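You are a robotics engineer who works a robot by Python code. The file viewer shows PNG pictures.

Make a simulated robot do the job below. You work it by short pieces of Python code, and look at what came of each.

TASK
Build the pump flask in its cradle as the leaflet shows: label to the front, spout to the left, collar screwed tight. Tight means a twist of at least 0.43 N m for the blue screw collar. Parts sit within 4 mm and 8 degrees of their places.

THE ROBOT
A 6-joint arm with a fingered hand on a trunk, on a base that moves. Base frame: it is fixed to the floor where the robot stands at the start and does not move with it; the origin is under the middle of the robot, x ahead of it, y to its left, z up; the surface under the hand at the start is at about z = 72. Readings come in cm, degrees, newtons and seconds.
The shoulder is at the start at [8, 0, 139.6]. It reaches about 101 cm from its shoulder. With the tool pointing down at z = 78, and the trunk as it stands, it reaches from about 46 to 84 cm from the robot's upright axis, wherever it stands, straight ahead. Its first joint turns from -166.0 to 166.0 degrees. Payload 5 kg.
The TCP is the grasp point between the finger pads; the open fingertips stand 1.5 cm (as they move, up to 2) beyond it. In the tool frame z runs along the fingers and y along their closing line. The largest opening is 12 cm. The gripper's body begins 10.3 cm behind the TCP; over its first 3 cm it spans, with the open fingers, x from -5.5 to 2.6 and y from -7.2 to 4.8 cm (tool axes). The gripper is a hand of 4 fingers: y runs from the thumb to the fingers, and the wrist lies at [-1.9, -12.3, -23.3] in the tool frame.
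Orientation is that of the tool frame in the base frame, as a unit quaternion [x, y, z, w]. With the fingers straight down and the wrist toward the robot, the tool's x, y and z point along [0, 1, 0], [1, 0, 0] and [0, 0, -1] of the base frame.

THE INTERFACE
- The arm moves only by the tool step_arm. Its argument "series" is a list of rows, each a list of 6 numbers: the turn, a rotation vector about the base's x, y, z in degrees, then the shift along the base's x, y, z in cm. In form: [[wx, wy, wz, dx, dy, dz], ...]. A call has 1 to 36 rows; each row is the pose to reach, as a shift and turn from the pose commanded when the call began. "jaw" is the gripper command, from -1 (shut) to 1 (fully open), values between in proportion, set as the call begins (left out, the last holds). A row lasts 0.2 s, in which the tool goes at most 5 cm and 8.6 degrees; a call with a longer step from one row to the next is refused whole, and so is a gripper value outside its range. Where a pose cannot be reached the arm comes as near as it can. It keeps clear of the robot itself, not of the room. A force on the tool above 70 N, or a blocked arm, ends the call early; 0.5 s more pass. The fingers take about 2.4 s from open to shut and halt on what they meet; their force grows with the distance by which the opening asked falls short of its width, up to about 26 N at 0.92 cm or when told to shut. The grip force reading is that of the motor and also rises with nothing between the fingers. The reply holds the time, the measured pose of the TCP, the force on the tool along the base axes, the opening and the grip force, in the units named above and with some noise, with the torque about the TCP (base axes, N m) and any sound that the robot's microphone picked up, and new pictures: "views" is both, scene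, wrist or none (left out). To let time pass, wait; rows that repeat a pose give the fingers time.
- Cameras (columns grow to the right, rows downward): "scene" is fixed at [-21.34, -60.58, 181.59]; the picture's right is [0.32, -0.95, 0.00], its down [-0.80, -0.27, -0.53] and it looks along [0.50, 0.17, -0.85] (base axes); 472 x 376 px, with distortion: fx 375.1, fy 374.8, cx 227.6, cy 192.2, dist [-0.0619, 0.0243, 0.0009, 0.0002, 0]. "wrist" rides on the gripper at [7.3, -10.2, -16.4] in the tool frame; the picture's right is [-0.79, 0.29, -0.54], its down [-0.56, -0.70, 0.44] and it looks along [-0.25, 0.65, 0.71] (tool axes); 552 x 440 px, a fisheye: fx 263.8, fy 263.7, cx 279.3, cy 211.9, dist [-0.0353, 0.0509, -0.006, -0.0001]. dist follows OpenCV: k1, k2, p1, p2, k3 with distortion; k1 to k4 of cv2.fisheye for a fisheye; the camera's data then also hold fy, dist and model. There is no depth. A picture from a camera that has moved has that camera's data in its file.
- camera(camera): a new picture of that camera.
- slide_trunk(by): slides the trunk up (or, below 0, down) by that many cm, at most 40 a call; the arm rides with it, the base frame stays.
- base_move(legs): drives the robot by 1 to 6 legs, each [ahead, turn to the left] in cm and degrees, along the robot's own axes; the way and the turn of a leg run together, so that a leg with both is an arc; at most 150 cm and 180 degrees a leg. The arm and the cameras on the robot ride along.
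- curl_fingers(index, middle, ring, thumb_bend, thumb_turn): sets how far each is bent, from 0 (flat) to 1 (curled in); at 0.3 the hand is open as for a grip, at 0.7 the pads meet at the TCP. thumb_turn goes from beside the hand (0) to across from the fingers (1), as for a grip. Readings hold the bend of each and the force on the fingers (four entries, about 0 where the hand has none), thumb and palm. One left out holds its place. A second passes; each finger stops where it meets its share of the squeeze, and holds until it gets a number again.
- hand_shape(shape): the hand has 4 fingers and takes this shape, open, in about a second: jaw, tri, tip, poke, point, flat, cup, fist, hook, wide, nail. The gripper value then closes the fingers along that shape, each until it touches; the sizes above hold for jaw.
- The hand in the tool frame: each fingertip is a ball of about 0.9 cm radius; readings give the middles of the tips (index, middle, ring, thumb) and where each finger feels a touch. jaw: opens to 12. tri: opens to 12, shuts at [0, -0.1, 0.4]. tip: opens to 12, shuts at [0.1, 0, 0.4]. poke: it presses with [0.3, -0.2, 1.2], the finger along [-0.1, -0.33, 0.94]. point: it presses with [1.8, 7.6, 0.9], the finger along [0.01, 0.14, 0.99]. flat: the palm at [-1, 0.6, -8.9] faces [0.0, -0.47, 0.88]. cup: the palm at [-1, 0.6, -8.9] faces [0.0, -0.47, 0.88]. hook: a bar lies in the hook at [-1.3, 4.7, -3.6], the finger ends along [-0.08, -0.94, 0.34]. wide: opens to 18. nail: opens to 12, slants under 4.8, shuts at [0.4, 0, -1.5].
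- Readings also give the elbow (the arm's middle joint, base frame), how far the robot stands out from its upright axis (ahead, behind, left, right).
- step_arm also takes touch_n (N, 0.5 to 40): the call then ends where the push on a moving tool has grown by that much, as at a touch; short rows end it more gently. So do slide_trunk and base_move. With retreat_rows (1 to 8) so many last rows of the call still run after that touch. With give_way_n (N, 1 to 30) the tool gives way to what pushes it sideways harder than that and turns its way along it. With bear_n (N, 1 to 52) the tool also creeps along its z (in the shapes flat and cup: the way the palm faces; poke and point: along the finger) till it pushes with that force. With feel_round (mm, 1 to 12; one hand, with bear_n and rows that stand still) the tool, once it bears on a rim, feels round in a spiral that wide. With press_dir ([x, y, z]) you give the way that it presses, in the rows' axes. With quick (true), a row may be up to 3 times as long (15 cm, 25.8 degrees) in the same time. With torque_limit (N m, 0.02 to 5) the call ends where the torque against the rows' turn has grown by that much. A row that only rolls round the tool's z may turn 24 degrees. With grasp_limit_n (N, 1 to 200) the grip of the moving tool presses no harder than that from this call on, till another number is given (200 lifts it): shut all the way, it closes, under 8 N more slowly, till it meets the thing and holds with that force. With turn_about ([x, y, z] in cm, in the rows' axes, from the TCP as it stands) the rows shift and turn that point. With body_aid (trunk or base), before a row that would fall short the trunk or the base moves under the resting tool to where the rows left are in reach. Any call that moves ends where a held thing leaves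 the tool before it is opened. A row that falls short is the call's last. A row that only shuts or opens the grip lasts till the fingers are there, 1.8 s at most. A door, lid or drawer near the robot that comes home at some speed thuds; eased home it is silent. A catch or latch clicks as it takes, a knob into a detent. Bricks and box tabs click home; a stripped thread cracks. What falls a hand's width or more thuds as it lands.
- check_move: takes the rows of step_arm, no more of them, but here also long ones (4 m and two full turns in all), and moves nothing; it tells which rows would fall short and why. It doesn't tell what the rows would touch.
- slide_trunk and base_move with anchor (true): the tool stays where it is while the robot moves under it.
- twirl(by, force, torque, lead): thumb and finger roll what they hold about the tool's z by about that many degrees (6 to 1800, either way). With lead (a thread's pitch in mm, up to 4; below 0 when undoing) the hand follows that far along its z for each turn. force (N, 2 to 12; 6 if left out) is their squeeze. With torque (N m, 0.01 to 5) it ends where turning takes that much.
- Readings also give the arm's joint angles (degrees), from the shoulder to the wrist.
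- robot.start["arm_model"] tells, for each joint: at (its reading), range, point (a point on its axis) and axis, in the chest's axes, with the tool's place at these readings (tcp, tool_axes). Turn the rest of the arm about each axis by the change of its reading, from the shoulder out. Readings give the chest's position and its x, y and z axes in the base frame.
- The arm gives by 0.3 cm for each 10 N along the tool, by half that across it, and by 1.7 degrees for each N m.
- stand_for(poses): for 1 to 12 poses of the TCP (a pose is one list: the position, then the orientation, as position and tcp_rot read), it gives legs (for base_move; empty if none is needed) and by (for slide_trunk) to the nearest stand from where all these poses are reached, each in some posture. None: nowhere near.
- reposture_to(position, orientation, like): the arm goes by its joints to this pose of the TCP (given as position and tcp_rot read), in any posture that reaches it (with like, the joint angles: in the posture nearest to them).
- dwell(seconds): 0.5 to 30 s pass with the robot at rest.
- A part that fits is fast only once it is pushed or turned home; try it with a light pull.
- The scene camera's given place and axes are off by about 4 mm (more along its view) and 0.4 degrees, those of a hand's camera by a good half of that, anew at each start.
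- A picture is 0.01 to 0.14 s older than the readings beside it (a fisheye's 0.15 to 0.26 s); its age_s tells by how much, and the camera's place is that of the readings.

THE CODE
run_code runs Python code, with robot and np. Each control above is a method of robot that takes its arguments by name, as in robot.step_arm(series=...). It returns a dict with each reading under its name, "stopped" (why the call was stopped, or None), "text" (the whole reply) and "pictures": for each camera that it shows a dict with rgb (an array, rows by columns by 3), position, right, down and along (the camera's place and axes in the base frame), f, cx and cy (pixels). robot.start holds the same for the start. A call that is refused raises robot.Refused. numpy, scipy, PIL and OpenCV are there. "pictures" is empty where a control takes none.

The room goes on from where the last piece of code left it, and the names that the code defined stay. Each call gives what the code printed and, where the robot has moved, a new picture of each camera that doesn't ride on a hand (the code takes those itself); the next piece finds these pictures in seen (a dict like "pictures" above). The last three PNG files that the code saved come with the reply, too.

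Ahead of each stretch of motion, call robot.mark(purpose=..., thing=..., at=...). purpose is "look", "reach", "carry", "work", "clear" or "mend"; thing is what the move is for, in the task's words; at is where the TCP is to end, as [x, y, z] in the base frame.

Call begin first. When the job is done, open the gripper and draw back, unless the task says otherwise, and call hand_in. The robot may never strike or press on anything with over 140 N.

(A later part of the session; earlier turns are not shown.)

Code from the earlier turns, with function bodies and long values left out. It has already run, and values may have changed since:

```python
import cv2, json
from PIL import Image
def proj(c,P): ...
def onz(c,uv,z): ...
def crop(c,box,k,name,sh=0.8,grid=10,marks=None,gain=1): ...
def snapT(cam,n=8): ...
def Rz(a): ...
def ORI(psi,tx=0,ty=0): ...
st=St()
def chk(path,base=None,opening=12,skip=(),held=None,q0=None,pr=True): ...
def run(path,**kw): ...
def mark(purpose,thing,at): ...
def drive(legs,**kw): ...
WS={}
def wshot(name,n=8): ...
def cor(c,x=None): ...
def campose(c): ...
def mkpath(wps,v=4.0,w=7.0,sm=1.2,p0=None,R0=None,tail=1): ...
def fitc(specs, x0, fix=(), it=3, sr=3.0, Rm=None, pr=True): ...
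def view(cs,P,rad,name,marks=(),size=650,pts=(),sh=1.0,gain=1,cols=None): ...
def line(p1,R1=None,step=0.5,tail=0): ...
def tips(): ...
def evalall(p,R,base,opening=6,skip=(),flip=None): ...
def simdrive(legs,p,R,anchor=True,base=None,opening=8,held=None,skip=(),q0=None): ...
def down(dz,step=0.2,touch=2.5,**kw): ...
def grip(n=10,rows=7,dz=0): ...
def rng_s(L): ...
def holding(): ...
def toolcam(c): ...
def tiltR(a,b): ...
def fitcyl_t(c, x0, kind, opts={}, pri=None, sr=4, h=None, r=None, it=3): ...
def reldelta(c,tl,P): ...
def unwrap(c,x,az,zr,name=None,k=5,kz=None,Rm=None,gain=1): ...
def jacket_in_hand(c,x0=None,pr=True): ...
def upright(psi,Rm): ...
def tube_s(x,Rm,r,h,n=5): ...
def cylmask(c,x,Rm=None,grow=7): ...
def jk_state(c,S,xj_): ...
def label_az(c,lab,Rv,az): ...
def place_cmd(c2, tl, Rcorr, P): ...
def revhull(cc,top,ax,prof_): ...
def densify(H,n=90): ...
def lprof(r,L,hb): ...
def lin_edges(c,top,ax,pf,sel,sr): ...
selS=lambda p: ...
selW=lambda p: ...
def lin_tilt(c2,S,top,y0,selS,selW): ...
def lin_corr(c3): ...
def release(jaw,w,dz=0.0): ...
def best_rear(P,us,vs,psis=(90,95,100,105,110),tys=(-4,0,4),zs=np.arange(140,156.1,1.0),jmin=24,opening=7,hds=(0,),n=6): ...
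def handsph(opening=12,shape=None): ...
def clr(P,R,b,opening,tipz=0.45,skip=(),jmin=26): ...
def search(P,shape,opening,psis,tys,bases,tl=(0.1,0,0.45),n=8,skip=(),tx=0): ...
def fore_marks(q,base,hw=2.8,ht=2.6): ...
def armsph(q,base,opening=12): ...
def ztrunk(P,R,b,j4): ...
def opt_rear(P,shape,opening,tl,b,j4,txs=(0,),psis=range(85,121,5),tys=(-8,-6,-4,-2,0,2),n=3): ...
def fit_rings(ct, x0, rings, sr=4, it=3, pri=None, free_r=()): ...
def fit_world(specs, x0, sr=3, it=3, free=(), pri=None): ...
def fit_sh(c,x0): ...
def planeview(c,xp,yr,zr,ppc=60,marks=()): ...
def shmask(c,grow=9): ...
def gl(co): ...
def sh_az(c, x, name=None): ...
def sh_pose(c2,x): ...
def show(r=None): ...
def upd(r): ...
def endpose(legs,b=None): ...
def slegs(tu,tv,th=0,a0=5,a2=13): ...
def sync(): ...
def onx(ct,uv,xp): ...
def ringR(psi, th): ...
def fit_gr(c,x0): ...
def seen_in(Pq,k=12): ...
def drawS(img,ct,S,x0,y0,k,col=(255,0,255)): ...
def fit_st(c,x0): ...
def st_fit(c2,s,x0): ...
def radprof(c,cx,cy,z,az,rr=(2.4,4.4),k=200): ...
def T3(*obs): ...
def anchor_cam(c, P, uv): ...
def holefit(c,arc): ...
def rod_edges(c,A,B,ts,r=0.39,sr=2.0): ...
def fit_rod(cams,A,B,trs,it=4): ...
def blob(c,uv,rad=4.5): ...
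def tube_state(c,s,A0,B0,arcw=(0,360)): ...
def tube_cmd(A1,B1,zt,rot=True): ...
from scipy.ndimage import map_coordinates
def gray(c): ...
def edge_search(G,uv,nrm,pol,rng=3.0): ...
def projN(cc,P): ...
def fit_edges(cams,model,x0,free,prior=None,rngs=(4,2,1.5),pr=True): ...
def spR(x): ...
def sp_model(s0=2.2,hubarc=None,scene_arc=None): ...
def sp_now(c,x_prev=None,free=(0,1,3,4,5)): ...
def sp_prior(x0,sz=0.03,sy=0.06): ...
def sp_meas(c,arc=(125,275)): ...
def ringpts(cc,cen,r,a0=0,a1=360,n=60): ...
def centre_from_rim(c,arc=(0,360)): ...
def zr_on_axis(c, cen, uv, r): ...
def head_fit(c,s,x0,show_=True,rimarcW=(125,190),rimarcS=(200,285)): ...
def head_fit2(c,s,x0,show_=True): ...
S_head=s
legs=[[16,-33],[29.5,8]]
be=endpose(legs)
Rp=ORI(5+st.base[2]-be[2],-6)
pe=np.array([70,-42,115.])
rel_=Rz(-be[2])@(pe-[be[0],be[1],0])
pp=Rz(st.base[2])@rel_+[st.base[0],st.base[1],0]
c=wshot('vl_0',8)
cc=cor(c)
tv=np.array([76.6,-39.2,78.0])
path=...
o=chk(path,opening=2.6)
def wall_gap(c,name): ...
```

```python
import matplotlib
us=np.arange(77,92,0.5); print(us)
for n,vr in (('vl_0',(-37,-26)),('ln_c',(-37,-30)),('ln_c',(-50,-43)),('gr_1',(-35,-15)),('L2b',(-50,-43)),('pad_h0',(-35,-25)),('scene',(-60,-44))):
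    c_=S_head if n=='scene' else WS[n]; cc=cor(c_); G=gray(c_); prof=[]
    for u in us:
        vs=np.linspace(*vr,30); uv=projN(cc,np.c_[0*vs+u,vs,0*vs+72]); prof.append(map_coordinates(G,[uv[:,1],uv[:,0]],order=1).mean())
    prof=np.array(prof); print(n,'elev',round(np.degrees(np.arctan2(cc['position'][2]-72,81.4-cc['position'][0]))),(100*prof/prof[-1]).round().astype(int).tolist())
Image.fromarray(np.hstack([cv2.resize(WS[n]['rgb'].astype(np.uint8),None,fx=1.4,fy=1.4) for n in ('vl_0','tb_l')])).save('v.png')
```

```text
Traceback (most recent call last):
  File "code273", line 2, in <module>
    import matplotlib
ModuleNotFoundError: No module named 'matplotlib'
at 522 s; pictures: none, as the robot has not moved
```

```python
us=np.arange(77,92,0.5); print(us)
for n,vr in (('vl_0',(-37,-26)),('ln_c',(-37,-30)),('ln_c',(-50,-43)),('gr_1',(-35,-15)),('L2b',(-50,-43)),('pad_h0',(-35,-25)),('scene',(-60,-44))):
    c_=S_head if n=='scene' else WS[n]; cc=cor(c_); G=gray(c_); prof=[]
    for u in us:
        vs=np.linspace(*vr,30); uv=projN(cc,np.c_[0*vs+u,vs,0*vs+72]); prof.append(map_coordinates(G,[uv[:,1],uv[:,0]],order=1).mean())
    prof=np.array(prof); print(n,'elev',round(np.degrees(np.arctan2(cc['position'][2]-72,81.4-cc['position'][0]))),(100*prof/prof[-1]).round().astype(int).tolist())
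Image.fromarray(np.hstack([cv2.resize(WS[n]['rgb'].astype(np.uint8),None,fx=1.4,fy=1.4) for n in ('vl_0','tb_l')])).save('v.png')
```

```text
[77.  77.5 78.  78.5 79.  79.5 80.  80.5 81.  81.5 82.  82.5 83.  83.5 84.  84.5 85.  85.5 86.  86.5 87.  87.5 88.  88.5 89.  89.5 90.  90.5 91.  91.5]
vl_0 elev 68 [69, 70, 70, 70, 69, 68, 67, 66, 64, 58, 60, 67, 75, 83, 88, 92, 95, 97, 98, 98, 98, 98, 98, 99, 99, 99, 99, 100, 100, 100]
ln_c elev 58 [67, 67, 68, 68, 67, 65, 64, 63, 62, 58, 61, 66, 73, 82, 86, 88, 91, 93, 95, 97, 97, 97, 98, 98, 98, 99, 99, 99, 100, 100]
ln_c elev 58 [72, 73, 74, 74, 73, 72, 70, 69, 67, 59, 62, 66, 71, 79, 85, 88, 91, 93, 95, 97, 98, 98, 98, 98, 98, 99, 99, 99, 100, 100]
gr_1 elev 65 [92, 91, 90, 89, 88, 87, 86, 84, 75, 71, 72, 76, 81, 84, 85, 92, 100, 104, 106, 106, 104, 103, 103, 104, 104, 104, 105, 106, 106, 100]
L2b elev 27 [71, 71, 71, 71, 71, 70, 70, 69, 69, 68, 67, 69, 71, 74, 76, 79, 81, 83, 85, 88, 90, 91, 92, 93, 94, 95, 96, 97, 99, 100]
pad_h0 elev 64 [79, 79, 79, 79, 78, 76, 74, 72, 68, 61, 64, 69, 79, 89, 93, 95, 97, 99, 101, 101, 101, 101, 101, 100, 100, 100, 100, 100, 100, 100]
scene elev 53 [45, 48, 52, 59, 64, 66, 65, 64, 62, 60, 62, 66, 71, 77, 83, 86, 88, 91, 94, 96, 97, 98, 98, 98, 99, 99, 99, 100, 100, 100]
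at 522 s; pictures: v.png
```

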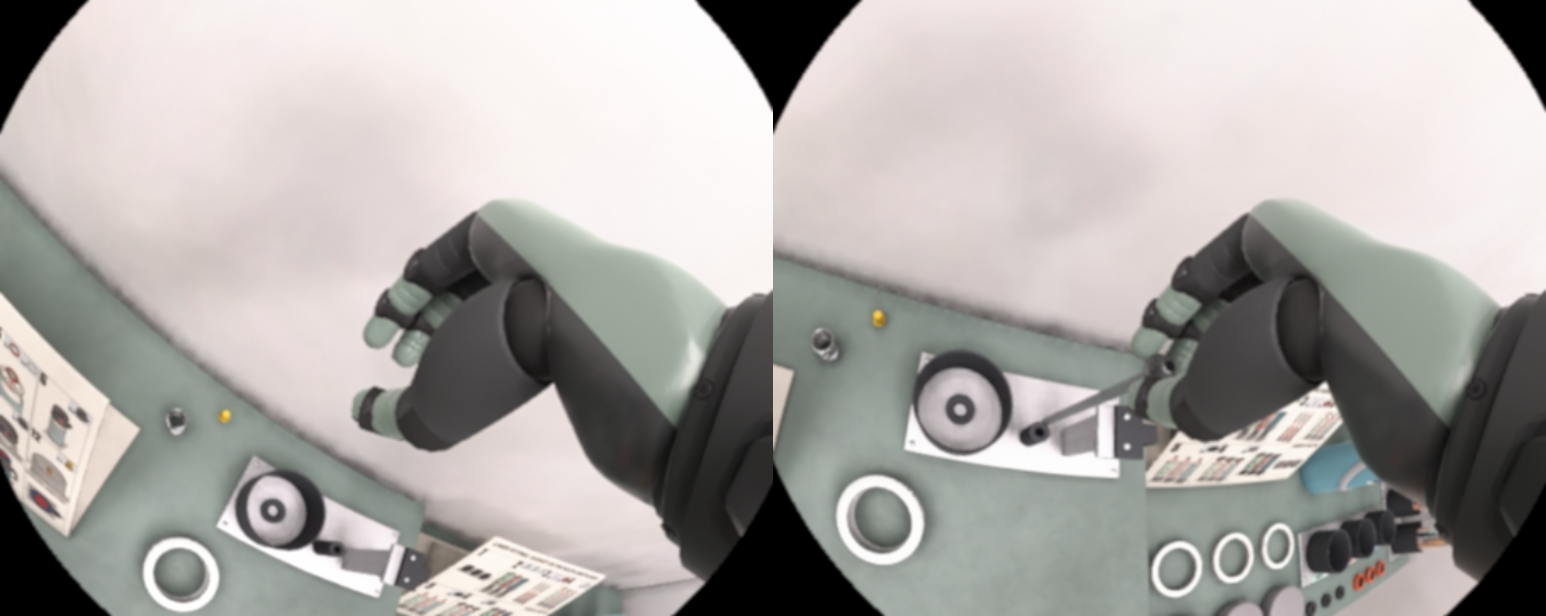

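```python
tv=np.array([76.3,-39.05,77.3]); Rv=ORI(10,-7)
path=mkpath([(np.array([73,-42,100.]),ORI(8,-7),4),(np.array([75.2,-40,86.]),Rv,3.5),(tv,Rv,1.5)],v=4,tail=3)
o=chk(path,opening=1.9)
run(path,jaw=-0.68)
c=wshot('vl_1',10); T=tips()
view([c],np.array([76.75,-39.05,73.5]),4,'v.png',size=900,marks=[[76.75,-39.05,74.1],[76.75,-39.05,72]])
```

```text
rows 21 bad [] col 6.0 maxdq 6.5 qend [  7.  10.   0.  57.  29. -27. -40.] 
   [(('hand', 'wall'), (0.9, 20)), (('hand', 'valve'), (1.6, 20)), (('hand', 'leaflet'), (2.0, 13)), (('hand', 'table'), (3.8, 20)), (('hand', 'spring'), (4.2, 17))]
t526.3 p [ 76.18 -38.97  77.39] psi 9.9 z [0.125, 0.025, -0.992] F [ 0.6   0.41 -0.6 ] M [-0.01  0.01  0.  ] w 2.05 g 0.0 ff [0.0, 0.1, 0.0, 0.1, 0.0, 0.1] stop: None | []
tips tool [[1.08, 1.74, 0.53], [-1.09, 1.9, 0.41], [-3.36, -0.81, -6.43], [0.01, -1.89, 0.26]]
tips world [[77.73, -37.63, 77.08], [78.25, -39.75, 77.21], [75.13, -42.61, 83.64], [74.34, -39.31, 76.88]]
at 526 s; pictures: scene, v.png
```

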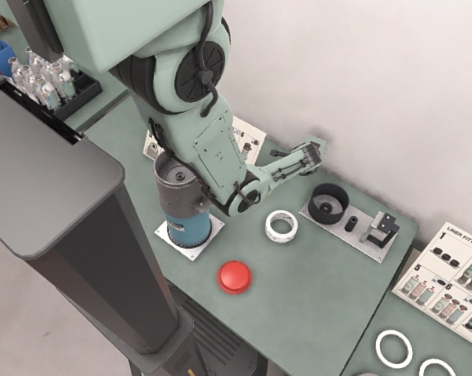

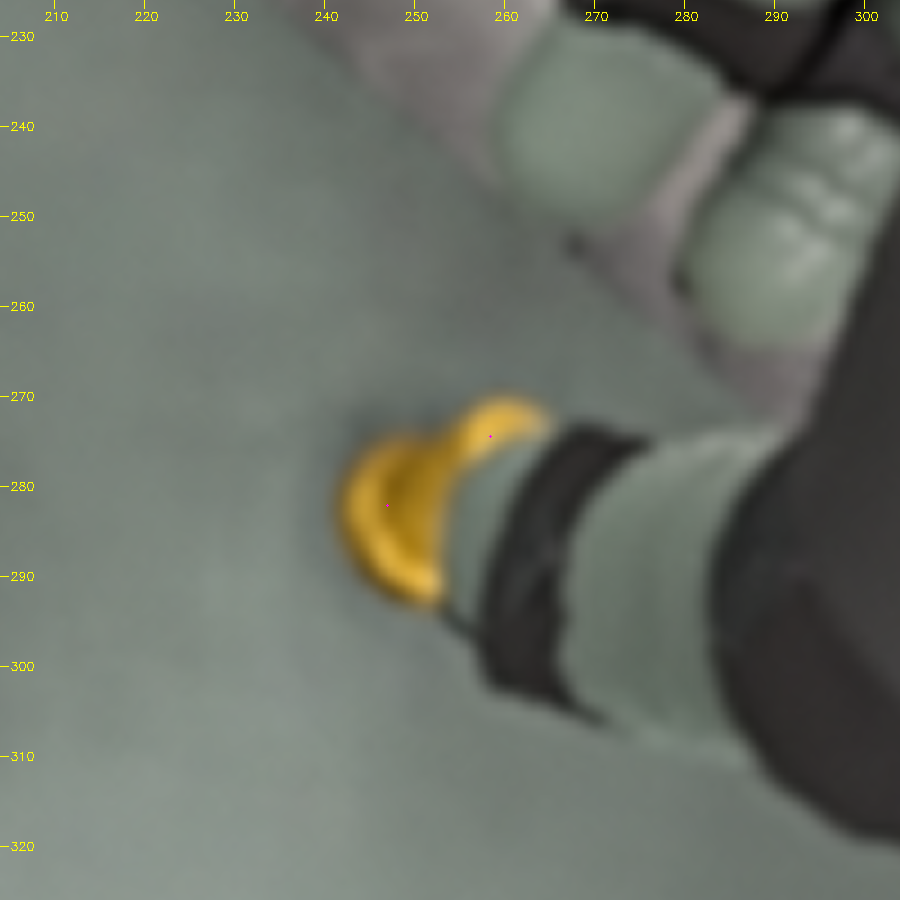

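```python
cc=cor(c); print(cc['position'].round(2))
def ycam(c):
    im=c['rgb'].astype(float); Y=np.clip(((im[...,0]+im[...,1])/2-im[...,2])/(im.sum(2)/3+10)*150+40,0,255); d=dict(c); d['rgb']=np.dstack([Y]*3); return d
cy=ycam(c)
xf,Ef=fitc([(cy,'e-',(85,215))],[76.6,-39.2,72.0,0.85],fix=(2,),sr=3)
xf2,Ef2=fitc([(c,'e-',(85,215))],[76.6,-39.2,72.35,0.8],fix=(2,),sr=2)
xt,Et=fitc([(c,'e-',(-40,80))],[xf[0],xf[1],74.2,0.53],fix=(2,),sr=3)
for z in (74.0,74.2,74.4): print(z,fitc([(c,'e-',(-40,80))],[xt[0],xt[1],z,0.53],fix=(2,3),sr=3,pr=False)[0].round(2))
view([c],np.array([76.75,-39.05,73.0]),2,'v.png',size=900,pts=[(c,Ef[0][1]),(c,Ef2[0][1]),(c,Et[0][1])])
pc_,Rc_=campose(cc); print(pc_)
```

```text
[ 62.76 -33.93  92.48]
circle [76.784, -39.422, 72.0, 0.917] [(33, 0.02)]
circle [76.692, -39.373, 72.35, 0.855] [(33, 0.11)]
circle [76.774, -39.331, 74.2, 0.511] [(30, 0.1)]
74.0 [ 76.91 -39.4   74.     0.53]
74.2 [ 76.76 -39.34  74.2    0.53]
74.4 [ 76.6  -39.29  74.4    0.53]
[ 75.99 -39.06  77.48]
at 526 s; pictures: v.png
```

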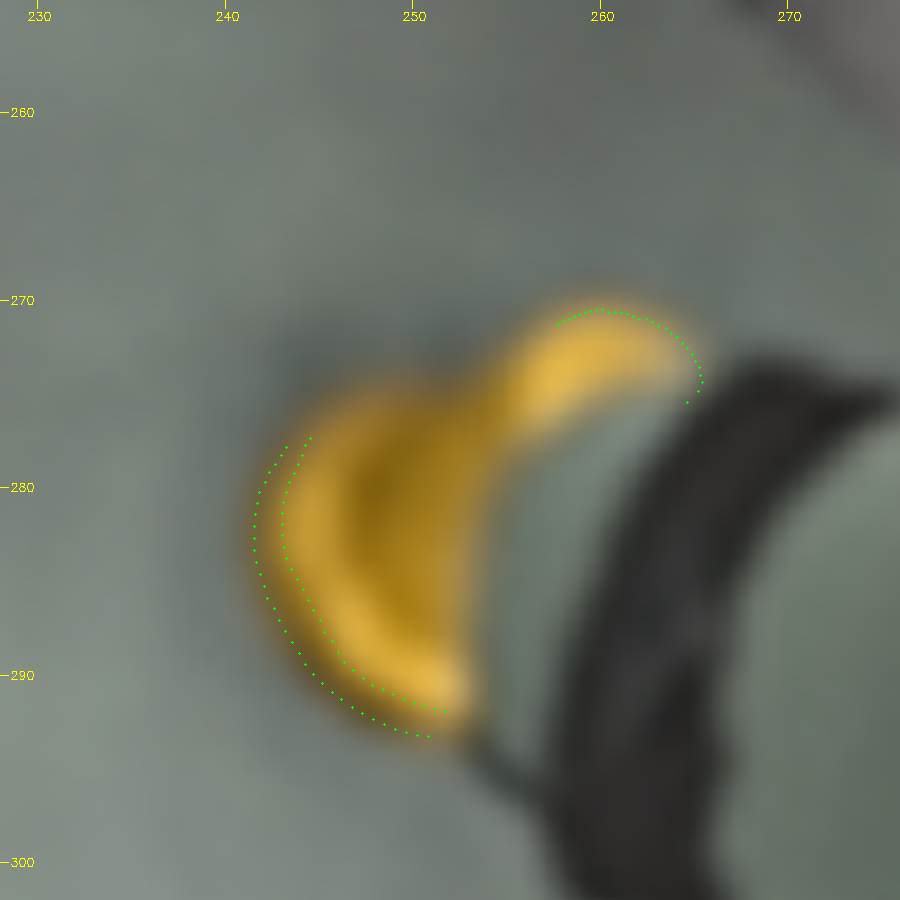

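```python
V=np.array([76.73,-39.36,73.75]); d=V-(pc_+Rc_@np.array([0,0.15,0.42])); print(d)
p0=st.cp.copy()
path=mkpath([(p0+[d[0],d[1],-1.3],st.cR,0.6),(p0+d,st.cR,0.5)],v=0.6,tail=2,sm=0.5)
r=run(path,touch_n=2.5)
c=wshot('vl_2',10); T=tips(); pc_,Rc_=campose(cor(c))
xt,Et=fitc([(c,'e-',(-40,100))],[76.73,-39.36,74.2,0.52],fix=(2,3),sr=3)
print('top in tool',(Rc_.T@(xt[:3]-pc_)).round(2))
view([c],np.array([76.75,-39.3,73.5]),3,'v.png',size=800,pts=[(c,Et[0][1])],gain=1.3)
```

```text
[ 0.54 -0.34 -3.33]
t528.5 p [ 76.73 -39.28  74.14] psi 9.9 z [0.125, 0.025, -0.992] F [ 0.28 -0.54 -0.3 ] M [-0.03  0.02  0.01] w 2.05 g 0.1 ff [0.0, 0.0, 0.0, 0.0, 0.1, 0.0] stop: None | []
tips tool [[1.08, 1.74, 0.53], [-1.09, 1.9, 0.41], [-3.36, -0.81, -6.43], [0.01, -1.89, 0.26]]
tips world [[78.29, -37.83, 73.82], [78.8, -39.95, 73.96], [75.69, -42.82, 80.39], [74.89, -39.51, 73.62]]
circle [76.765, -39.0, 74.2, 0.52] [(35, 0.06)]
top in tool [0.1  0.24 0.05]
at 529 s; pictures: scene, v.png
```

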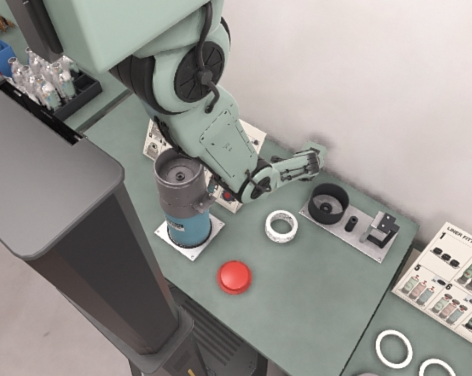

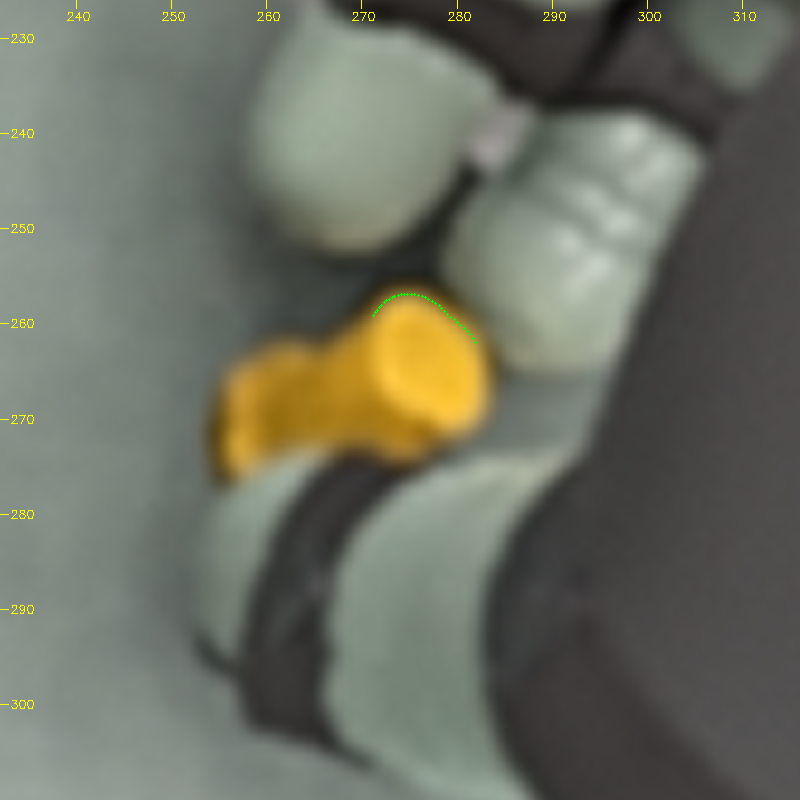

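```python
grip(4,rows=6,dz=-0.1)
c=wshot('vl_3',10); pc_,Rc_=campose(cor(c))
view([c],np.array([76.75,-39.1,73.5]),3,'v.png',size=800,gain=1.3)
```

```text
t530.0 p [ 76.78 -39.24  74.08] psi 9.9 z [0.125, 0.025, -0.992] F [-0.16  0.16 -0.2 ] M [-0.01  0.02 -0.01] w 0.47 g 2.9 ff [0.6, 1.8, 0.0, 0.0, 2.4, 0.0] stop: None | []
tips tool [[1.18, 0.71, 0.32], [-1.06, 1.05, 0.48], [-3.29, -0.82, -7.11], [0.07, -1.23, 0.32]]
tips world [[77.28, -37.87, 73.85], [78.02, -40.02, 73.72], [75.62, -42.72, 81.0], [75.58, -39.29, 73.59]]
touch [[0.46, 0.39, 0.45], [-0.46, 0.39, 0.44], None, [-0.12, -0.51, 0.43]] meanF [0.12, -0.11, -0.04]
at 530 s; pictures: scene, v.png
```

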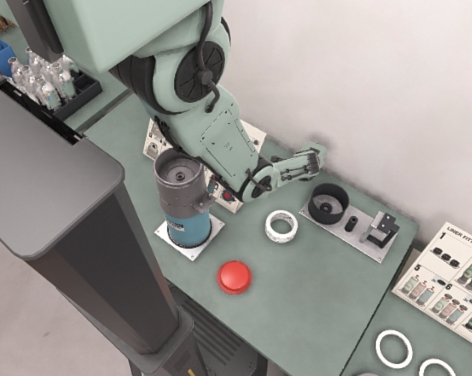

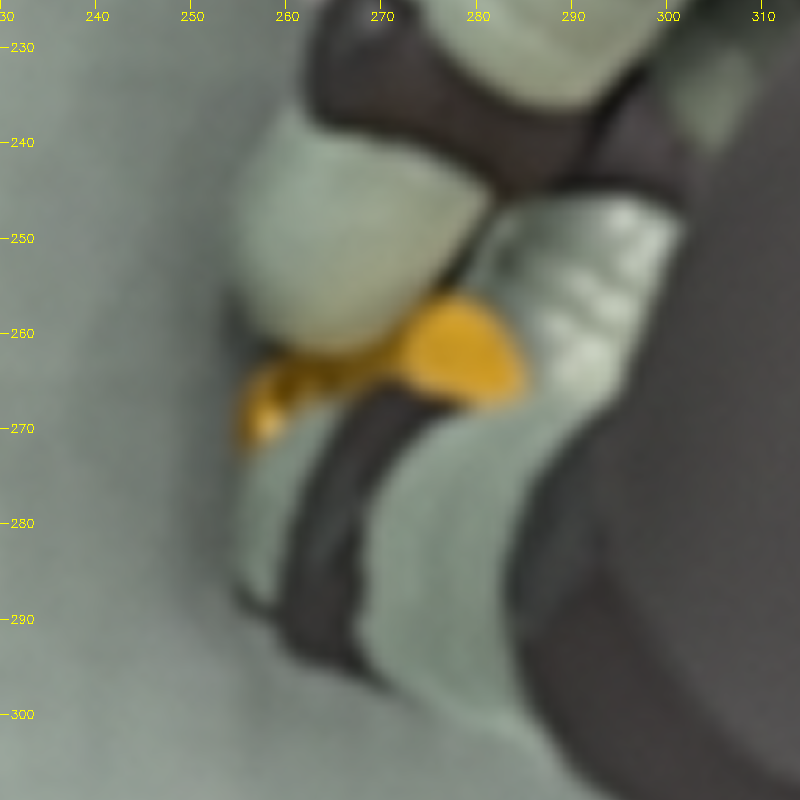

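```python
xt,Et=fitc([(c,'e-',(-80,110))],[76.8,-39.1,74.2,0.52],fix=(2,3),sr=2.5)
vl_top=Rc_.T@(xt[:3]-pc_); vl_ax=Rc_.T@np.array([0,0,1.]); print('top in tool',vl_top.round(2),vl_ax.round(3))
xf,Ef=fitc([(ycam(c),'e-',(95,130))],[xt[0],xt[1],72.0,0.9],fix=(2,3),sr=2.5); print((Rc_.T@(xf[:3]-pc_)).round(2))
Rv=st.cR.copy()
path=mkpath([(st.cp+[-0.2,0,3],Rv,1.2),(np.array([74.5,-40.5,87.]),Rv,3.5),(np.array([71,-42,101.]),Rv),(np.array([64,-37,114.]),Rv)],v=4,tail=0)
o=chk(path,opening=1.2,skip=('valve',))
legs=[[-24,0]]
b2,q2,p2,R2=simdrive(legs,path[-1][0],Rv,anchor=False,opening=1.2,q0=o['q'])
for z in (112,108,104): print(evalall(np.array([34.5,-21.5,z]),Rv,b2,1.2,('flask','spout'))[:1])
```

```text
circle [76.978, -39.135, 74.2, 0.52] [(41, 0.13)]
top in tool [-0.11  0.38  0.02] [ 0.    0.13 -0.99]
circle [76.895, -39.112, 72.0, 0.9] [(9, 0.01)]
[-0.07  0.03  2.19]
rows 17 bad [] col 5.7 maxdq 9.0 qend [  6.  -5.   0. 138.  12. -91. -13.] 
   [(('hand', 'wall'), (0.4, 0)), (('hand', 'table'), (0.6, 0)), (('hand', 'leaflet'), (2.5, 5)), (('hand', 'spring'), (4.1, 0)), (('hand', 'holder'), (5.5, 0))]
end [-10.  -37.   -1.5 155.8] tcp [ 40.  -36.4 114. ] psi 10 bad 0 col 5.7 legs 5.7 mj 0 q [  6.  -5.   0. 138.  12. -91. -13.] [(('arm', 'flask'), 8.7), (('hand', 'flask'), 9.7), (('arm', 'bracket'), 13.3), (('hand', 'bracket'), 14.3)]
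[{'q': array([-28., -11.,   0., 140., -12., -87.,  13.]), 'arm': 29.2, 'ak': 'bracket', 'hand': 12.6, 'hk': 'bracket', 'col': 2.8, 'jm': 7}]
[{'q': array([-28., -14.,   0., 135., -12., -79.,  15.]), 'arm': 28.1, 'ak': 'bracket', 'hand': 8.9, 'hk': 'bracket', 'col': 0.7, 'jm': 12}]
[{'q': array([-28., -17.,   0., 130., -12., -71.,  16.]), 'arm': 25.4, 'ak': 'bracket', 'hand': 5.6, 'hk': 'bracket', 'col': -0.7, 'jm': 17}]
at 530 s; pictures: none, as the robot has not moved
```

```python
ct=toolcam(WS['vl_3'])
for xp in (0.9,1.1,1.3): print(xp,onx(ct,(265,283),xp).round(2),onx(ct,(287,283),xp+0.3).round(2))
path=mkpath([(st.cp+[-0.2,0,3],Rv,1.2),(np.array([74.5,-40.5,87.]),Rv,3.5),(np.array([72,-41.5,101.]),Rv),(np.array([67,-37,113.]),Rv)],v=4,tail=0)
o=chk(path,opening=1.2,skip=('valve',))
legs=[[-31,0]]
b2,q2,p2,R2=simdrive(legs,path[-1][0],Rv,anchor=False,opening=1.2,q0=o['q'])
for ps in (0,10,20,30):
  for z in (112,104): print(ps,z,evalall(np.array([34.5,-21.5,z]),Rz(ps-10)@Rv,b2,1.2,('flask','spout'))[:1])
```

```text
0.9 [ 0.9  -2.41 -1.11] [ 1.2  -3.59 -4.78]
1.1 [ 1.1  -2.65 -1.59] [ 1.4  -3.8  -5.16]
1.3 [ 1.3  -2.9  -2.07] [ 1.6  -4.02 -5.54]
rows 17 bad [] col 5.9 maxdq 8.7 qend [  5.  -2.   0. 133.  12. -89. -13.] 
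   [(('hand', 'wall'), (0.4, 0)), (('hand', 'table'), (0.6, 0)), (('hand', 'leaflet'), (2.4, 5)), (('hand', 'spring'), (4.1, 0)), (('hand', 'holder'), (5.5, 0))]
end [-17.  -36.8  -1.5 155.8] tcp [ 36.  -36.2 113. ] psi 10 bad 0 col 6.0 legs 5.7 mj 0 q [  5.  -2.   0. 133.  12. -89. -13.] [(('arm', 'flask'), 7.8), (('hand', 'flask'), 7.9), (('hand', 'wall'), 12.2), (('arm', 'bracket'), 12.7)]
0 112 [{'q': array([-27.,  -1.,   0., 131., -17., -88.,  19.]), 'arm': 29.5, 'ak': 'bracket', 'hand': 12.5, 'hk': 'bracket', 'col': 5.9, 'jm': 16}]
0 104 [{'q': array([-27.,  -7.,   0., 121., -18., -74.,  24.]), 'arm': 25.9, 'ak': 'bracket', 'hand': 5.4, 'hk': 'bracket', 'col': 5.6, 'jm': 26}]
10 112 [{'q': array([-22.,  -2.,   0., 132.,  -7., -86.,   8.]), 'arm': 29.5, 'ak': 'bracket', 'hand': 12.6, 'hk': 'bracket', 'col': 5.9, 'jm': 15}]
10 104 [{'q': array([-22.,  -7.,   0., 122.,  -8., -71.,  10.]), 'arm': 25.4, 'ak': 'bracket', 'hand': 5.6, 'hk': 'bracket', 'col': 5.3, 'jm': 25}]
20 112 [{'q': array([-17.,  -2.,   0., 131.,   3., -86.,  -3.]), 'arm': 29.2, 'ak': 'bracket', 'hand': 12.5, 'hk': 'bracket', 'col': 5.9, 'jm': 16}]
20 104 [{'q': array([-17.,  -7.,   0., 122.,   3., -71.,  -4.]), 'arm': 24.7, 'ak': 'bracket', 'hand': 5.6, 'hk': 'bracket', 'col': 5.6, 'jm': 25}]
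30 112 [{'q': array([-13.,  -1.,   0., 130.,  13., -87., -14.]), 'arm': 28.4, 'ak': 'bracket', 'hand': 12.4, 'hk': 'bracket', 'col': 6.0, 'jm': 17}]
30 104 [{'q': array([-13.,  -6.,   0., 121.,  13., -73., -18.]), 'arm': 24.0, 'ak': 'bracket', 'hand': 5.5, 'hk': 'bracket', 'col': 5.7, 'jm': 26}]
at 530 s; pictures: none, as the robot has not moved
```

```python
mark('carry','valve',[34.5,-21.5,104.3])
run(path); print(st.r.get('touch'),st.r['finger forces'])
c=wshot('vl_4',6)
ims=[crop(cor(WS[n]),(240,235,300,295),10,None,sh=1.0,grid=10,gain=1.2) for n in ('vl_3','vl_4')]
Image.fromarray(np.hstack(ims)).save('v.png')
```

```text
t533.8 p [ 66.74 -36.74 113.22] psi 9.6 z [0.127, 0.026, -0.992] F [-0.29 -0.73  0.4 ] M [ 0.   -0.01  0.01] w 0.26 g 2.8 ff [1.0, 2.3, 0.1, 0.0, 2.5, 0.0] stop: None | []
[[0.39, 0.34, 0.42], [-0.44, 0.57, 0.41], None, [-0.12, -0.51, 0.4]] [1.0, 2.3, 0.1, 0.0, 2.5, 0.0]
at 534 s; pictures: scene, v.png
```

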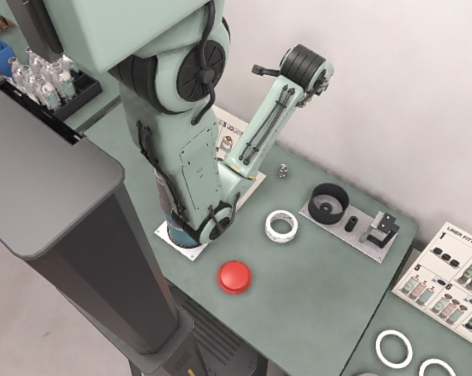

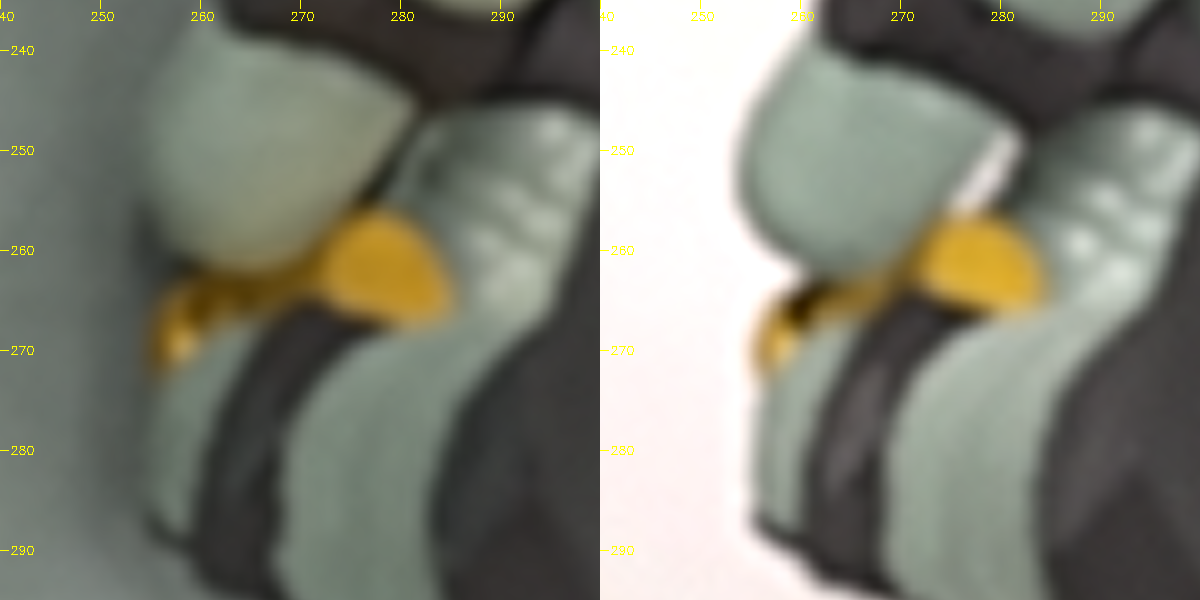

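```python
drive([[-31,0]])
s=snapT('scene',12); c=wshot('vl_5',8)
def head_meas(c,x0=(34.45,-21.45,107.35),arc=(55,175),ring=(-10,80),boss=(0,360),sr=4):
    W=[(c,0,5.73,'r+',arc)]
    if boss: W.append((c,-4.64,1.08,'r+',boss))
    if ring: W.append((c,-5.23,3.41,'r-',ring))
    return fit_world(W,list(x0)+[0,0],sr=sr,pri=lambda x:[x[3]/0.1,x[4]/0.1,(x[2]-x0[2])/0.15])
view([c,s],np.array([34.5,-21.5,105]),10,'v.png',size=700,marks=[[34.45,-21.45,107.35-4.64]]); T=tips()
```

```text
t536.1 p [ 36.04 -35.62 113.15] psi 10.5 z [0.125, 0.026, -0.992] F [1.17 0.28 0.5 ] M [ 0.02 -0.   -0.03] w 0.26 g 2.6 ff [0.9, 2.3, 0.0, 0.0, 2.5, 0.0] stop: None | []
base [-17.   -37.07  -0.8  155.76]
tips tool [[1.09, 0.74, 0.56], [-1.08, 0.93, 0.57], [-3.28, -0.7, -7.24], [-0.02, -1.33, 0.26]]
tips world [[36.56, -34.36, 112.68], [37.15, -36.46, 112.68], [34.99, -39.12, 120.21], [34.71, -35.83, 112.71]]
at 536 s; pictures: scene, v.png
```

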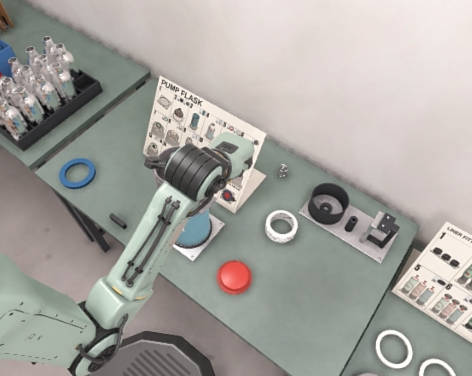

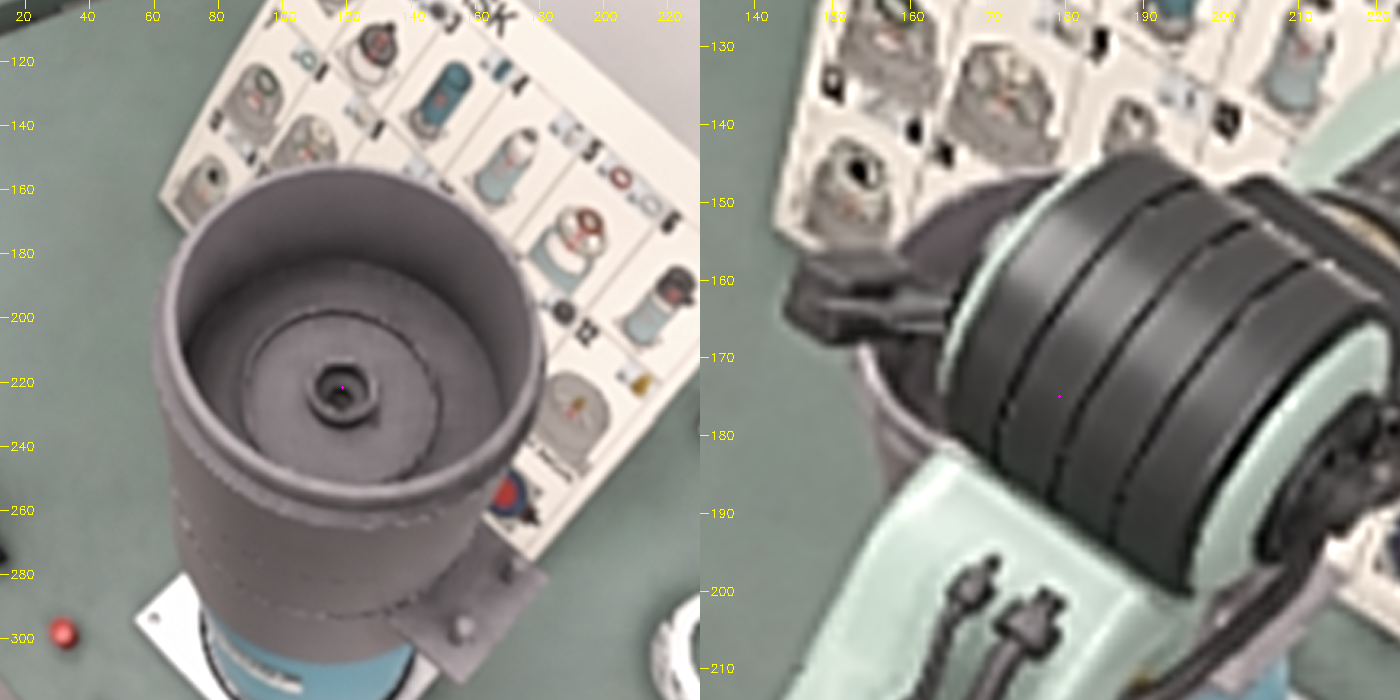

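```python
xh,Rh,Ch,Eh=head_meas(c,arc=(0,360),ring=(-60,120))
vl_bot=np.array([-0.06,0.08,2.2])
Rn=Rz(15-10.5); pc_,Rc_=campose(cor(c))
tgt=np.r_[xh[:2],xh[2]-4.64+3.0]; pe=st.cp+(tgt-(pc_+Rn@Rc_@vl_bot)); Re=Rn@st.cR
path=mkpath([(np.r_[pe[:2]+[0.2,-1.5],112.],Re,3),(pe+[0,0,1.5],Re,1.5),(pe,Re,0.8)],v=3,tail=3); chk(path,opening=0.6,skip=('spout',))
run(path)
c=wshot('vl_6',10); s=snapT('scene',12)
xh,Rh,Ch,Eh=head_meas(c,x0=xh[:3],arc=(55,200),boss=(60,200))
pc_,Rc_=campose(cor(c)); print('to socket',(np.r_[xh[:2],xh[2]-4.64]-(pc_+Rc_@vl_bot)).round(2))
view([c,s],np.array([34.5,-21.5,105]),7,'v.png',size=750,pts=Eh,marks=[pc_+Rc_@vl_bot],gain=1.2)
```

```text
fit [ 34.57 -21.41 107.17   0.08  -0.04] [] normal [-0.001, -0.001, 1.0] [(107, 0.14), (120, 0.24), (60, 0.13)]
rows 15 bad [] col 5.7 maxdq 4.8 qend [-19.  -6.   0. 127.  -2. -77.   3.] 
   [(('hand', 'flask'), (-0.9, 14)), (('hand', 'bracket'), (8.6, 14)), (('arm', 'flask'), (19.6, 14)), (('hand', 'leaflet'), (26.2, 11)), (('arm', 'bracket'), (27.7, 14))]
t539.2 p [ 34.21 -21.57 107.71] psi 15.0 z [0.122, 0.041, -0.992] F [-0.1  -0.35 -0.5 ] M [-0.02 -0.03  0.03] w 0.23 g 3.0 ff [0.7, 2.0, 0.0, 0.0, 2.7, 0.0] stop: None | []
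fit [ 34.48 -21.37 107.21   0.04  -0.01] [] normal [-0.0, -0.001, 1.0] [(45, 0.26), (47, 0.12), (27, 0.51)]
to socket [ 0.01  0.05 -3.1 ]
at 539 s; pictures: scene, v.png
```

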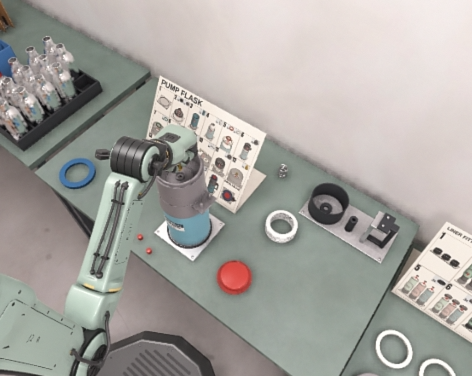

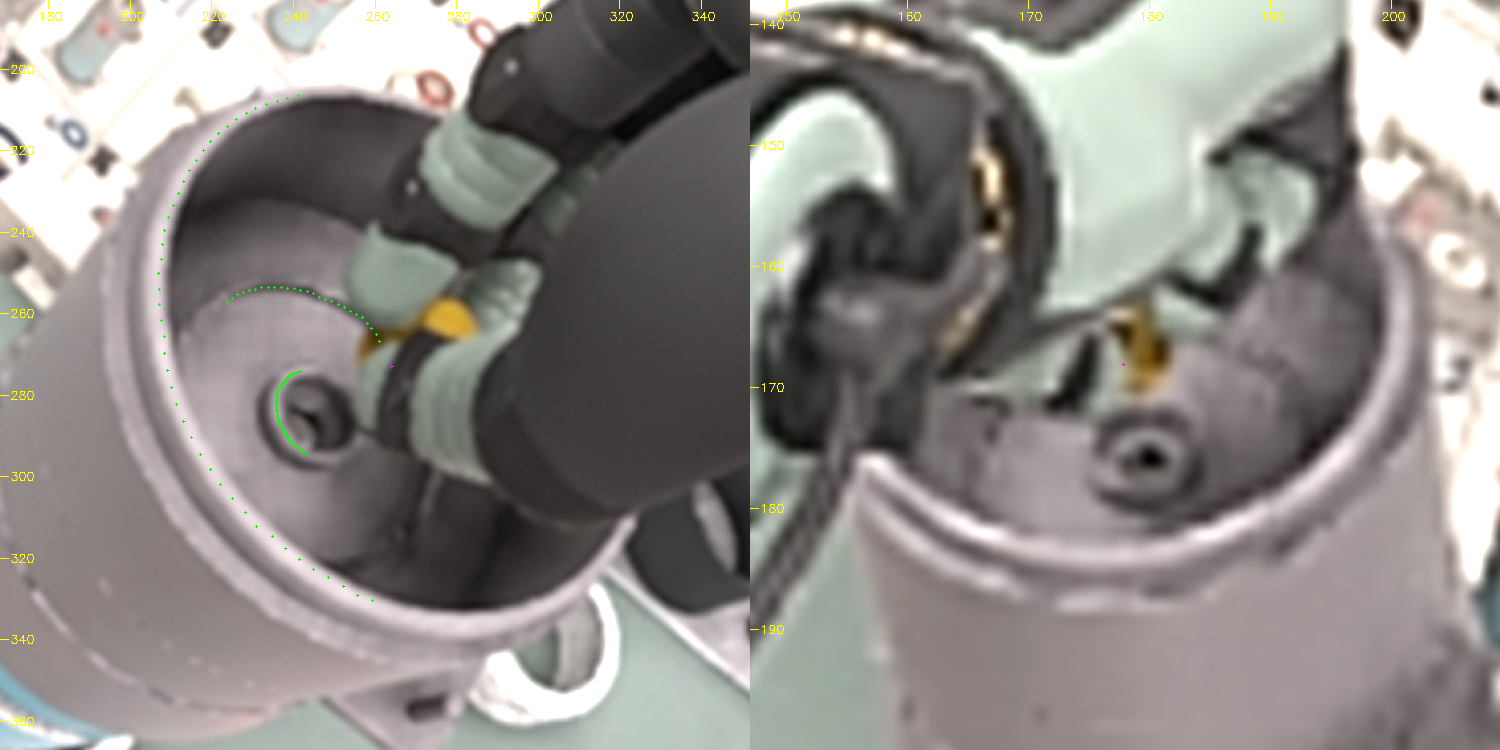

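```python
r=run(line(st.cp+np.array([0.02,0.0,-2.7]),step=0.35,tail=3),touch_n=2.5)
c=wshot('vl_7',10); s=snapT('scene',16)
xh,Rh,Ch,Eh=head_meas(c,x0=xh[:3],arc=(55,200),boss=(90,170))
pc_,Rc_=campose(cor(c)); print('to socket',(np.r_[xh[:2],xh[2]-4.64]-(pc_+Rc_@vl_bot)).round(2)); print(st.r['finger forces'],st.r.get('touch'))
vb=pc_+Rc_@vl_bot
view([c,s],np.array([34.5,-21.5,103]),3,'v.png',size=750,pts=[(c,ringpts(cor(c),vb,0.87,n=30)),(c,ringpts(cor(c),[xh[0],xh[1],xh[2]-4.64],1.08,n=30))],gain=1.5)
```

```text
t541.6 p [ 34.3  -21.56 105.02] psi 15.0 z [0.122, 0.041, -0.992] F [-0.19  0.57  0.2 ] M [-0.02  0.03  0.  ] w 0.23 g 2.9 ff [0.4, 2.0, 0.0, 0.1, 2.5, 0.0] stop: None | []
fit [ 34.66 -21.52 107.04   0.05   0.05] [] normal [0.001, -0.001, 1.0] [(47, 0.16), (25, 0.27), (20, 0.23)]
to socket [ 0.14  0.03 -0.42]
[0.4, 2.0, 0.0, 0.1, 2.5, 0.0] [[0.41, 0.42, 0.3], [-0.61, 0.62, 0.42], None, [-0.09, -0.52, 0.42]]
at 542 s; pictures: scene, v.png
```

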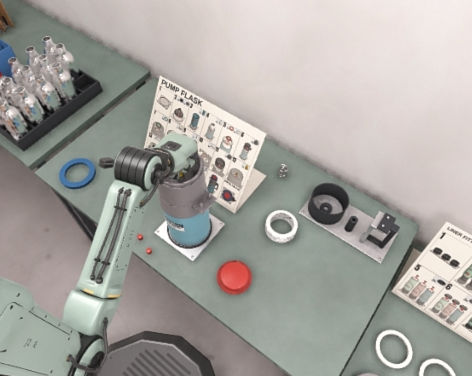

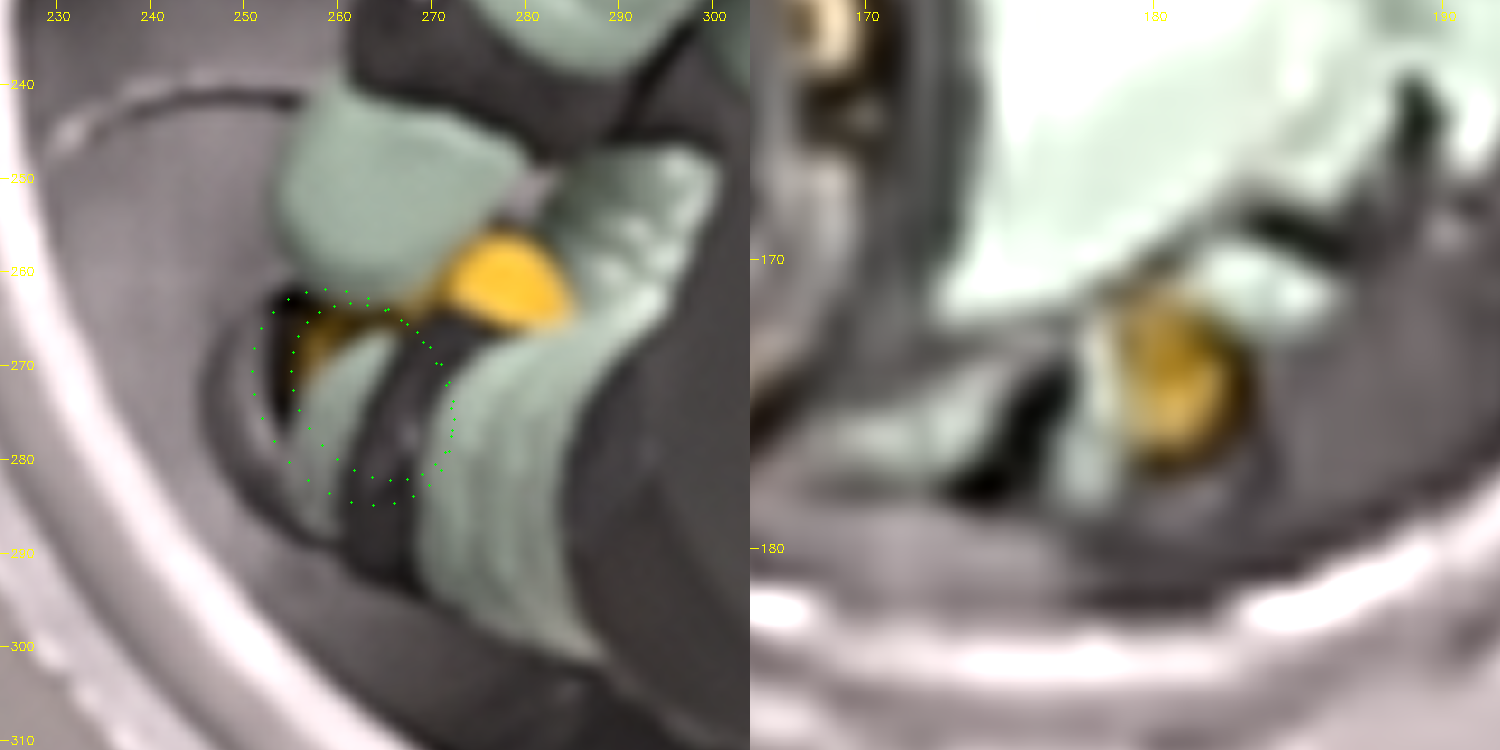

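```python
p0=st.cp.copy(); z0=st.p[2]
path=[(p0+np.array([0.07,0.05,-0.1-0.11*i]),st.cR) for i in range(7)]
r=run(path+[path[-1]]*2,touch_n=2.0); print('sank',z0-st.p[2])
c=wshot('vl_8',10); s=snapT('scene',16)
xh,Rh,Ch,Eh=head_meas(c,x0=[34.6,-21.5,107.15],arc=(55,200),boss=(100,160))
pc_,Rc_=campose(cor(c)); print('to socket',(np.r_[xh[:2],xh[2]-4.64]-(pc_+Rc_@vl_bot)).round(2)); print(st.r['finger forces'],st.r.get('touch'))
ims=[crop(cor(WS[n]),(240,235,300,295),10,None,sh=1.0,grid=10,gain=1.5) for n in ('vl_7','vl_8')]+[crop(cor(s),(168,163,192,187),25,None,sh=1.0,grid=10,gain=1.4)]
Image.fromarray(np.hstack(ims)).save('v.png')
```

```text
t543.7 p [ 34.32 -21.42 104.39] psi 15.0 z [0.122, 0.041, -0.992] F [0.41 0.34 0.4 ] M [-0.05  0.   -0.02] w 0.14 g 3.0 ff [1.3, 3.5, 0.1, 0.1, 2.7, 0.0] stop: stopped in row 8: the force on the tool changed by as much as was asked; the commanded pose now lies on the row's line, as far along as the tool got | []
sank 0.6299999999999955
fit [ 34.63 -21.42 107.13   0.03   0.  ] [] normal [0.0, -0.0, 1.0] [(47, 0.13), (16, 1.49), (21, 0.25)]
to socket [ 0.05 -0.04  0.23]
[1.3, 3.5, 0.1, 0.1, 2.7, 0.0] [[0.36, 0.43, 0.4], [-0.44, 0.62, 0.51], None, [-0.14, -0.57, 0.43]]
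at 544 s; pictures: scene, v.png
```

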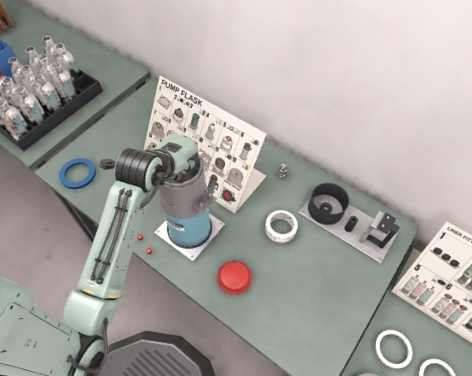

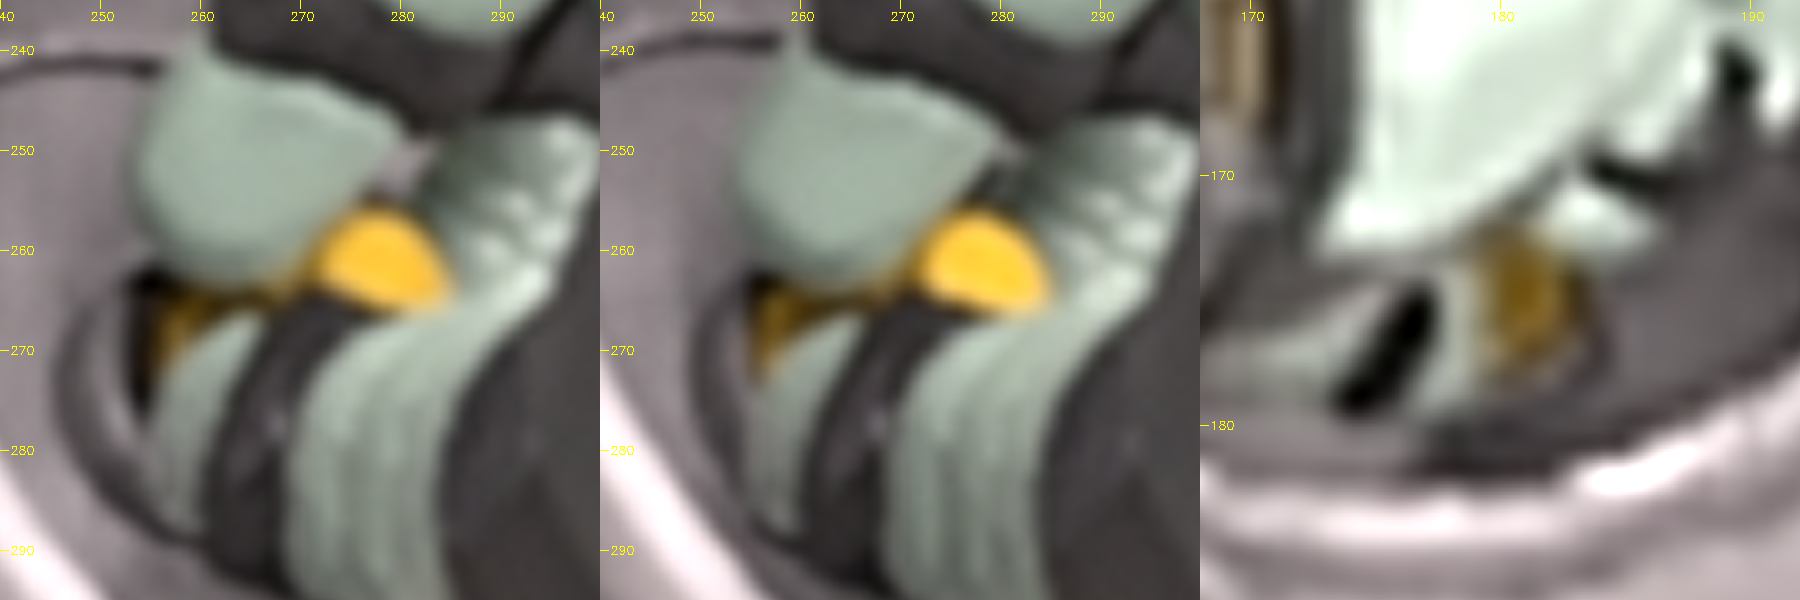

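```python
z0=st.p[2]
r=down(0.6,step=0.1,touch=3.0); print('sank',z0-st.p[2])
c=wshot('vl_9',10); s=snapT('scene',16)
xh,Rh,Ch,Eh=head_meas(c,x0=[34.6,-21.5,107.15],arc=(55,200),boss=None)
pc_,Rc_=campose(cor(c)); print('to socket',(np.r_[xh[:2],xh[2]-4.64]-(pc_+Rc_@vl_bot)).round(2)); print(st.r['finger forces'],st.r.get('touch'))
ims=[crop(cor(WS[n]),(240,235,300,295),10,None,sh=1.0,grid=10,gain=1.5) for n in ('vl_8','vl_9')]+[crop(cor(s),(168,163,192,187),25,None,sh=1.0,grid=10,gain=1.4)]
Image.fromarray(np.hstack(ims)).save('v.png')
```

```text
t545.0 p [ 34.4  -21.4  104.16] psi 15.0 z [0.124, 0.04, -0.992] F [ 0.47 -1.11  1.8 ] M [-0.01 -0.03  0.02] w 0.16 g 3.7 ff [1.6, 5.5, 0.0, 0.1, 3.6, 0.0] stop: None | []
sank 0.23000000000000398
fit [ 34.63 -21.33 107.16   0.01  -0.04] [] normal [-0.001, -0.0, 1.0] [(45, 0.13), (23, 0.25)]
to socket [ 0.02 -0.04  0.45]
[1.6, 5.5, 0.0, 0.1, 3.6, 0.0] [[0.39, 0.36, 0.44], [-0.67, 0.58, 0.77], None, [-0.11, -0.54, 0.48]]
at 545 s; pictures: scene, v.png
```

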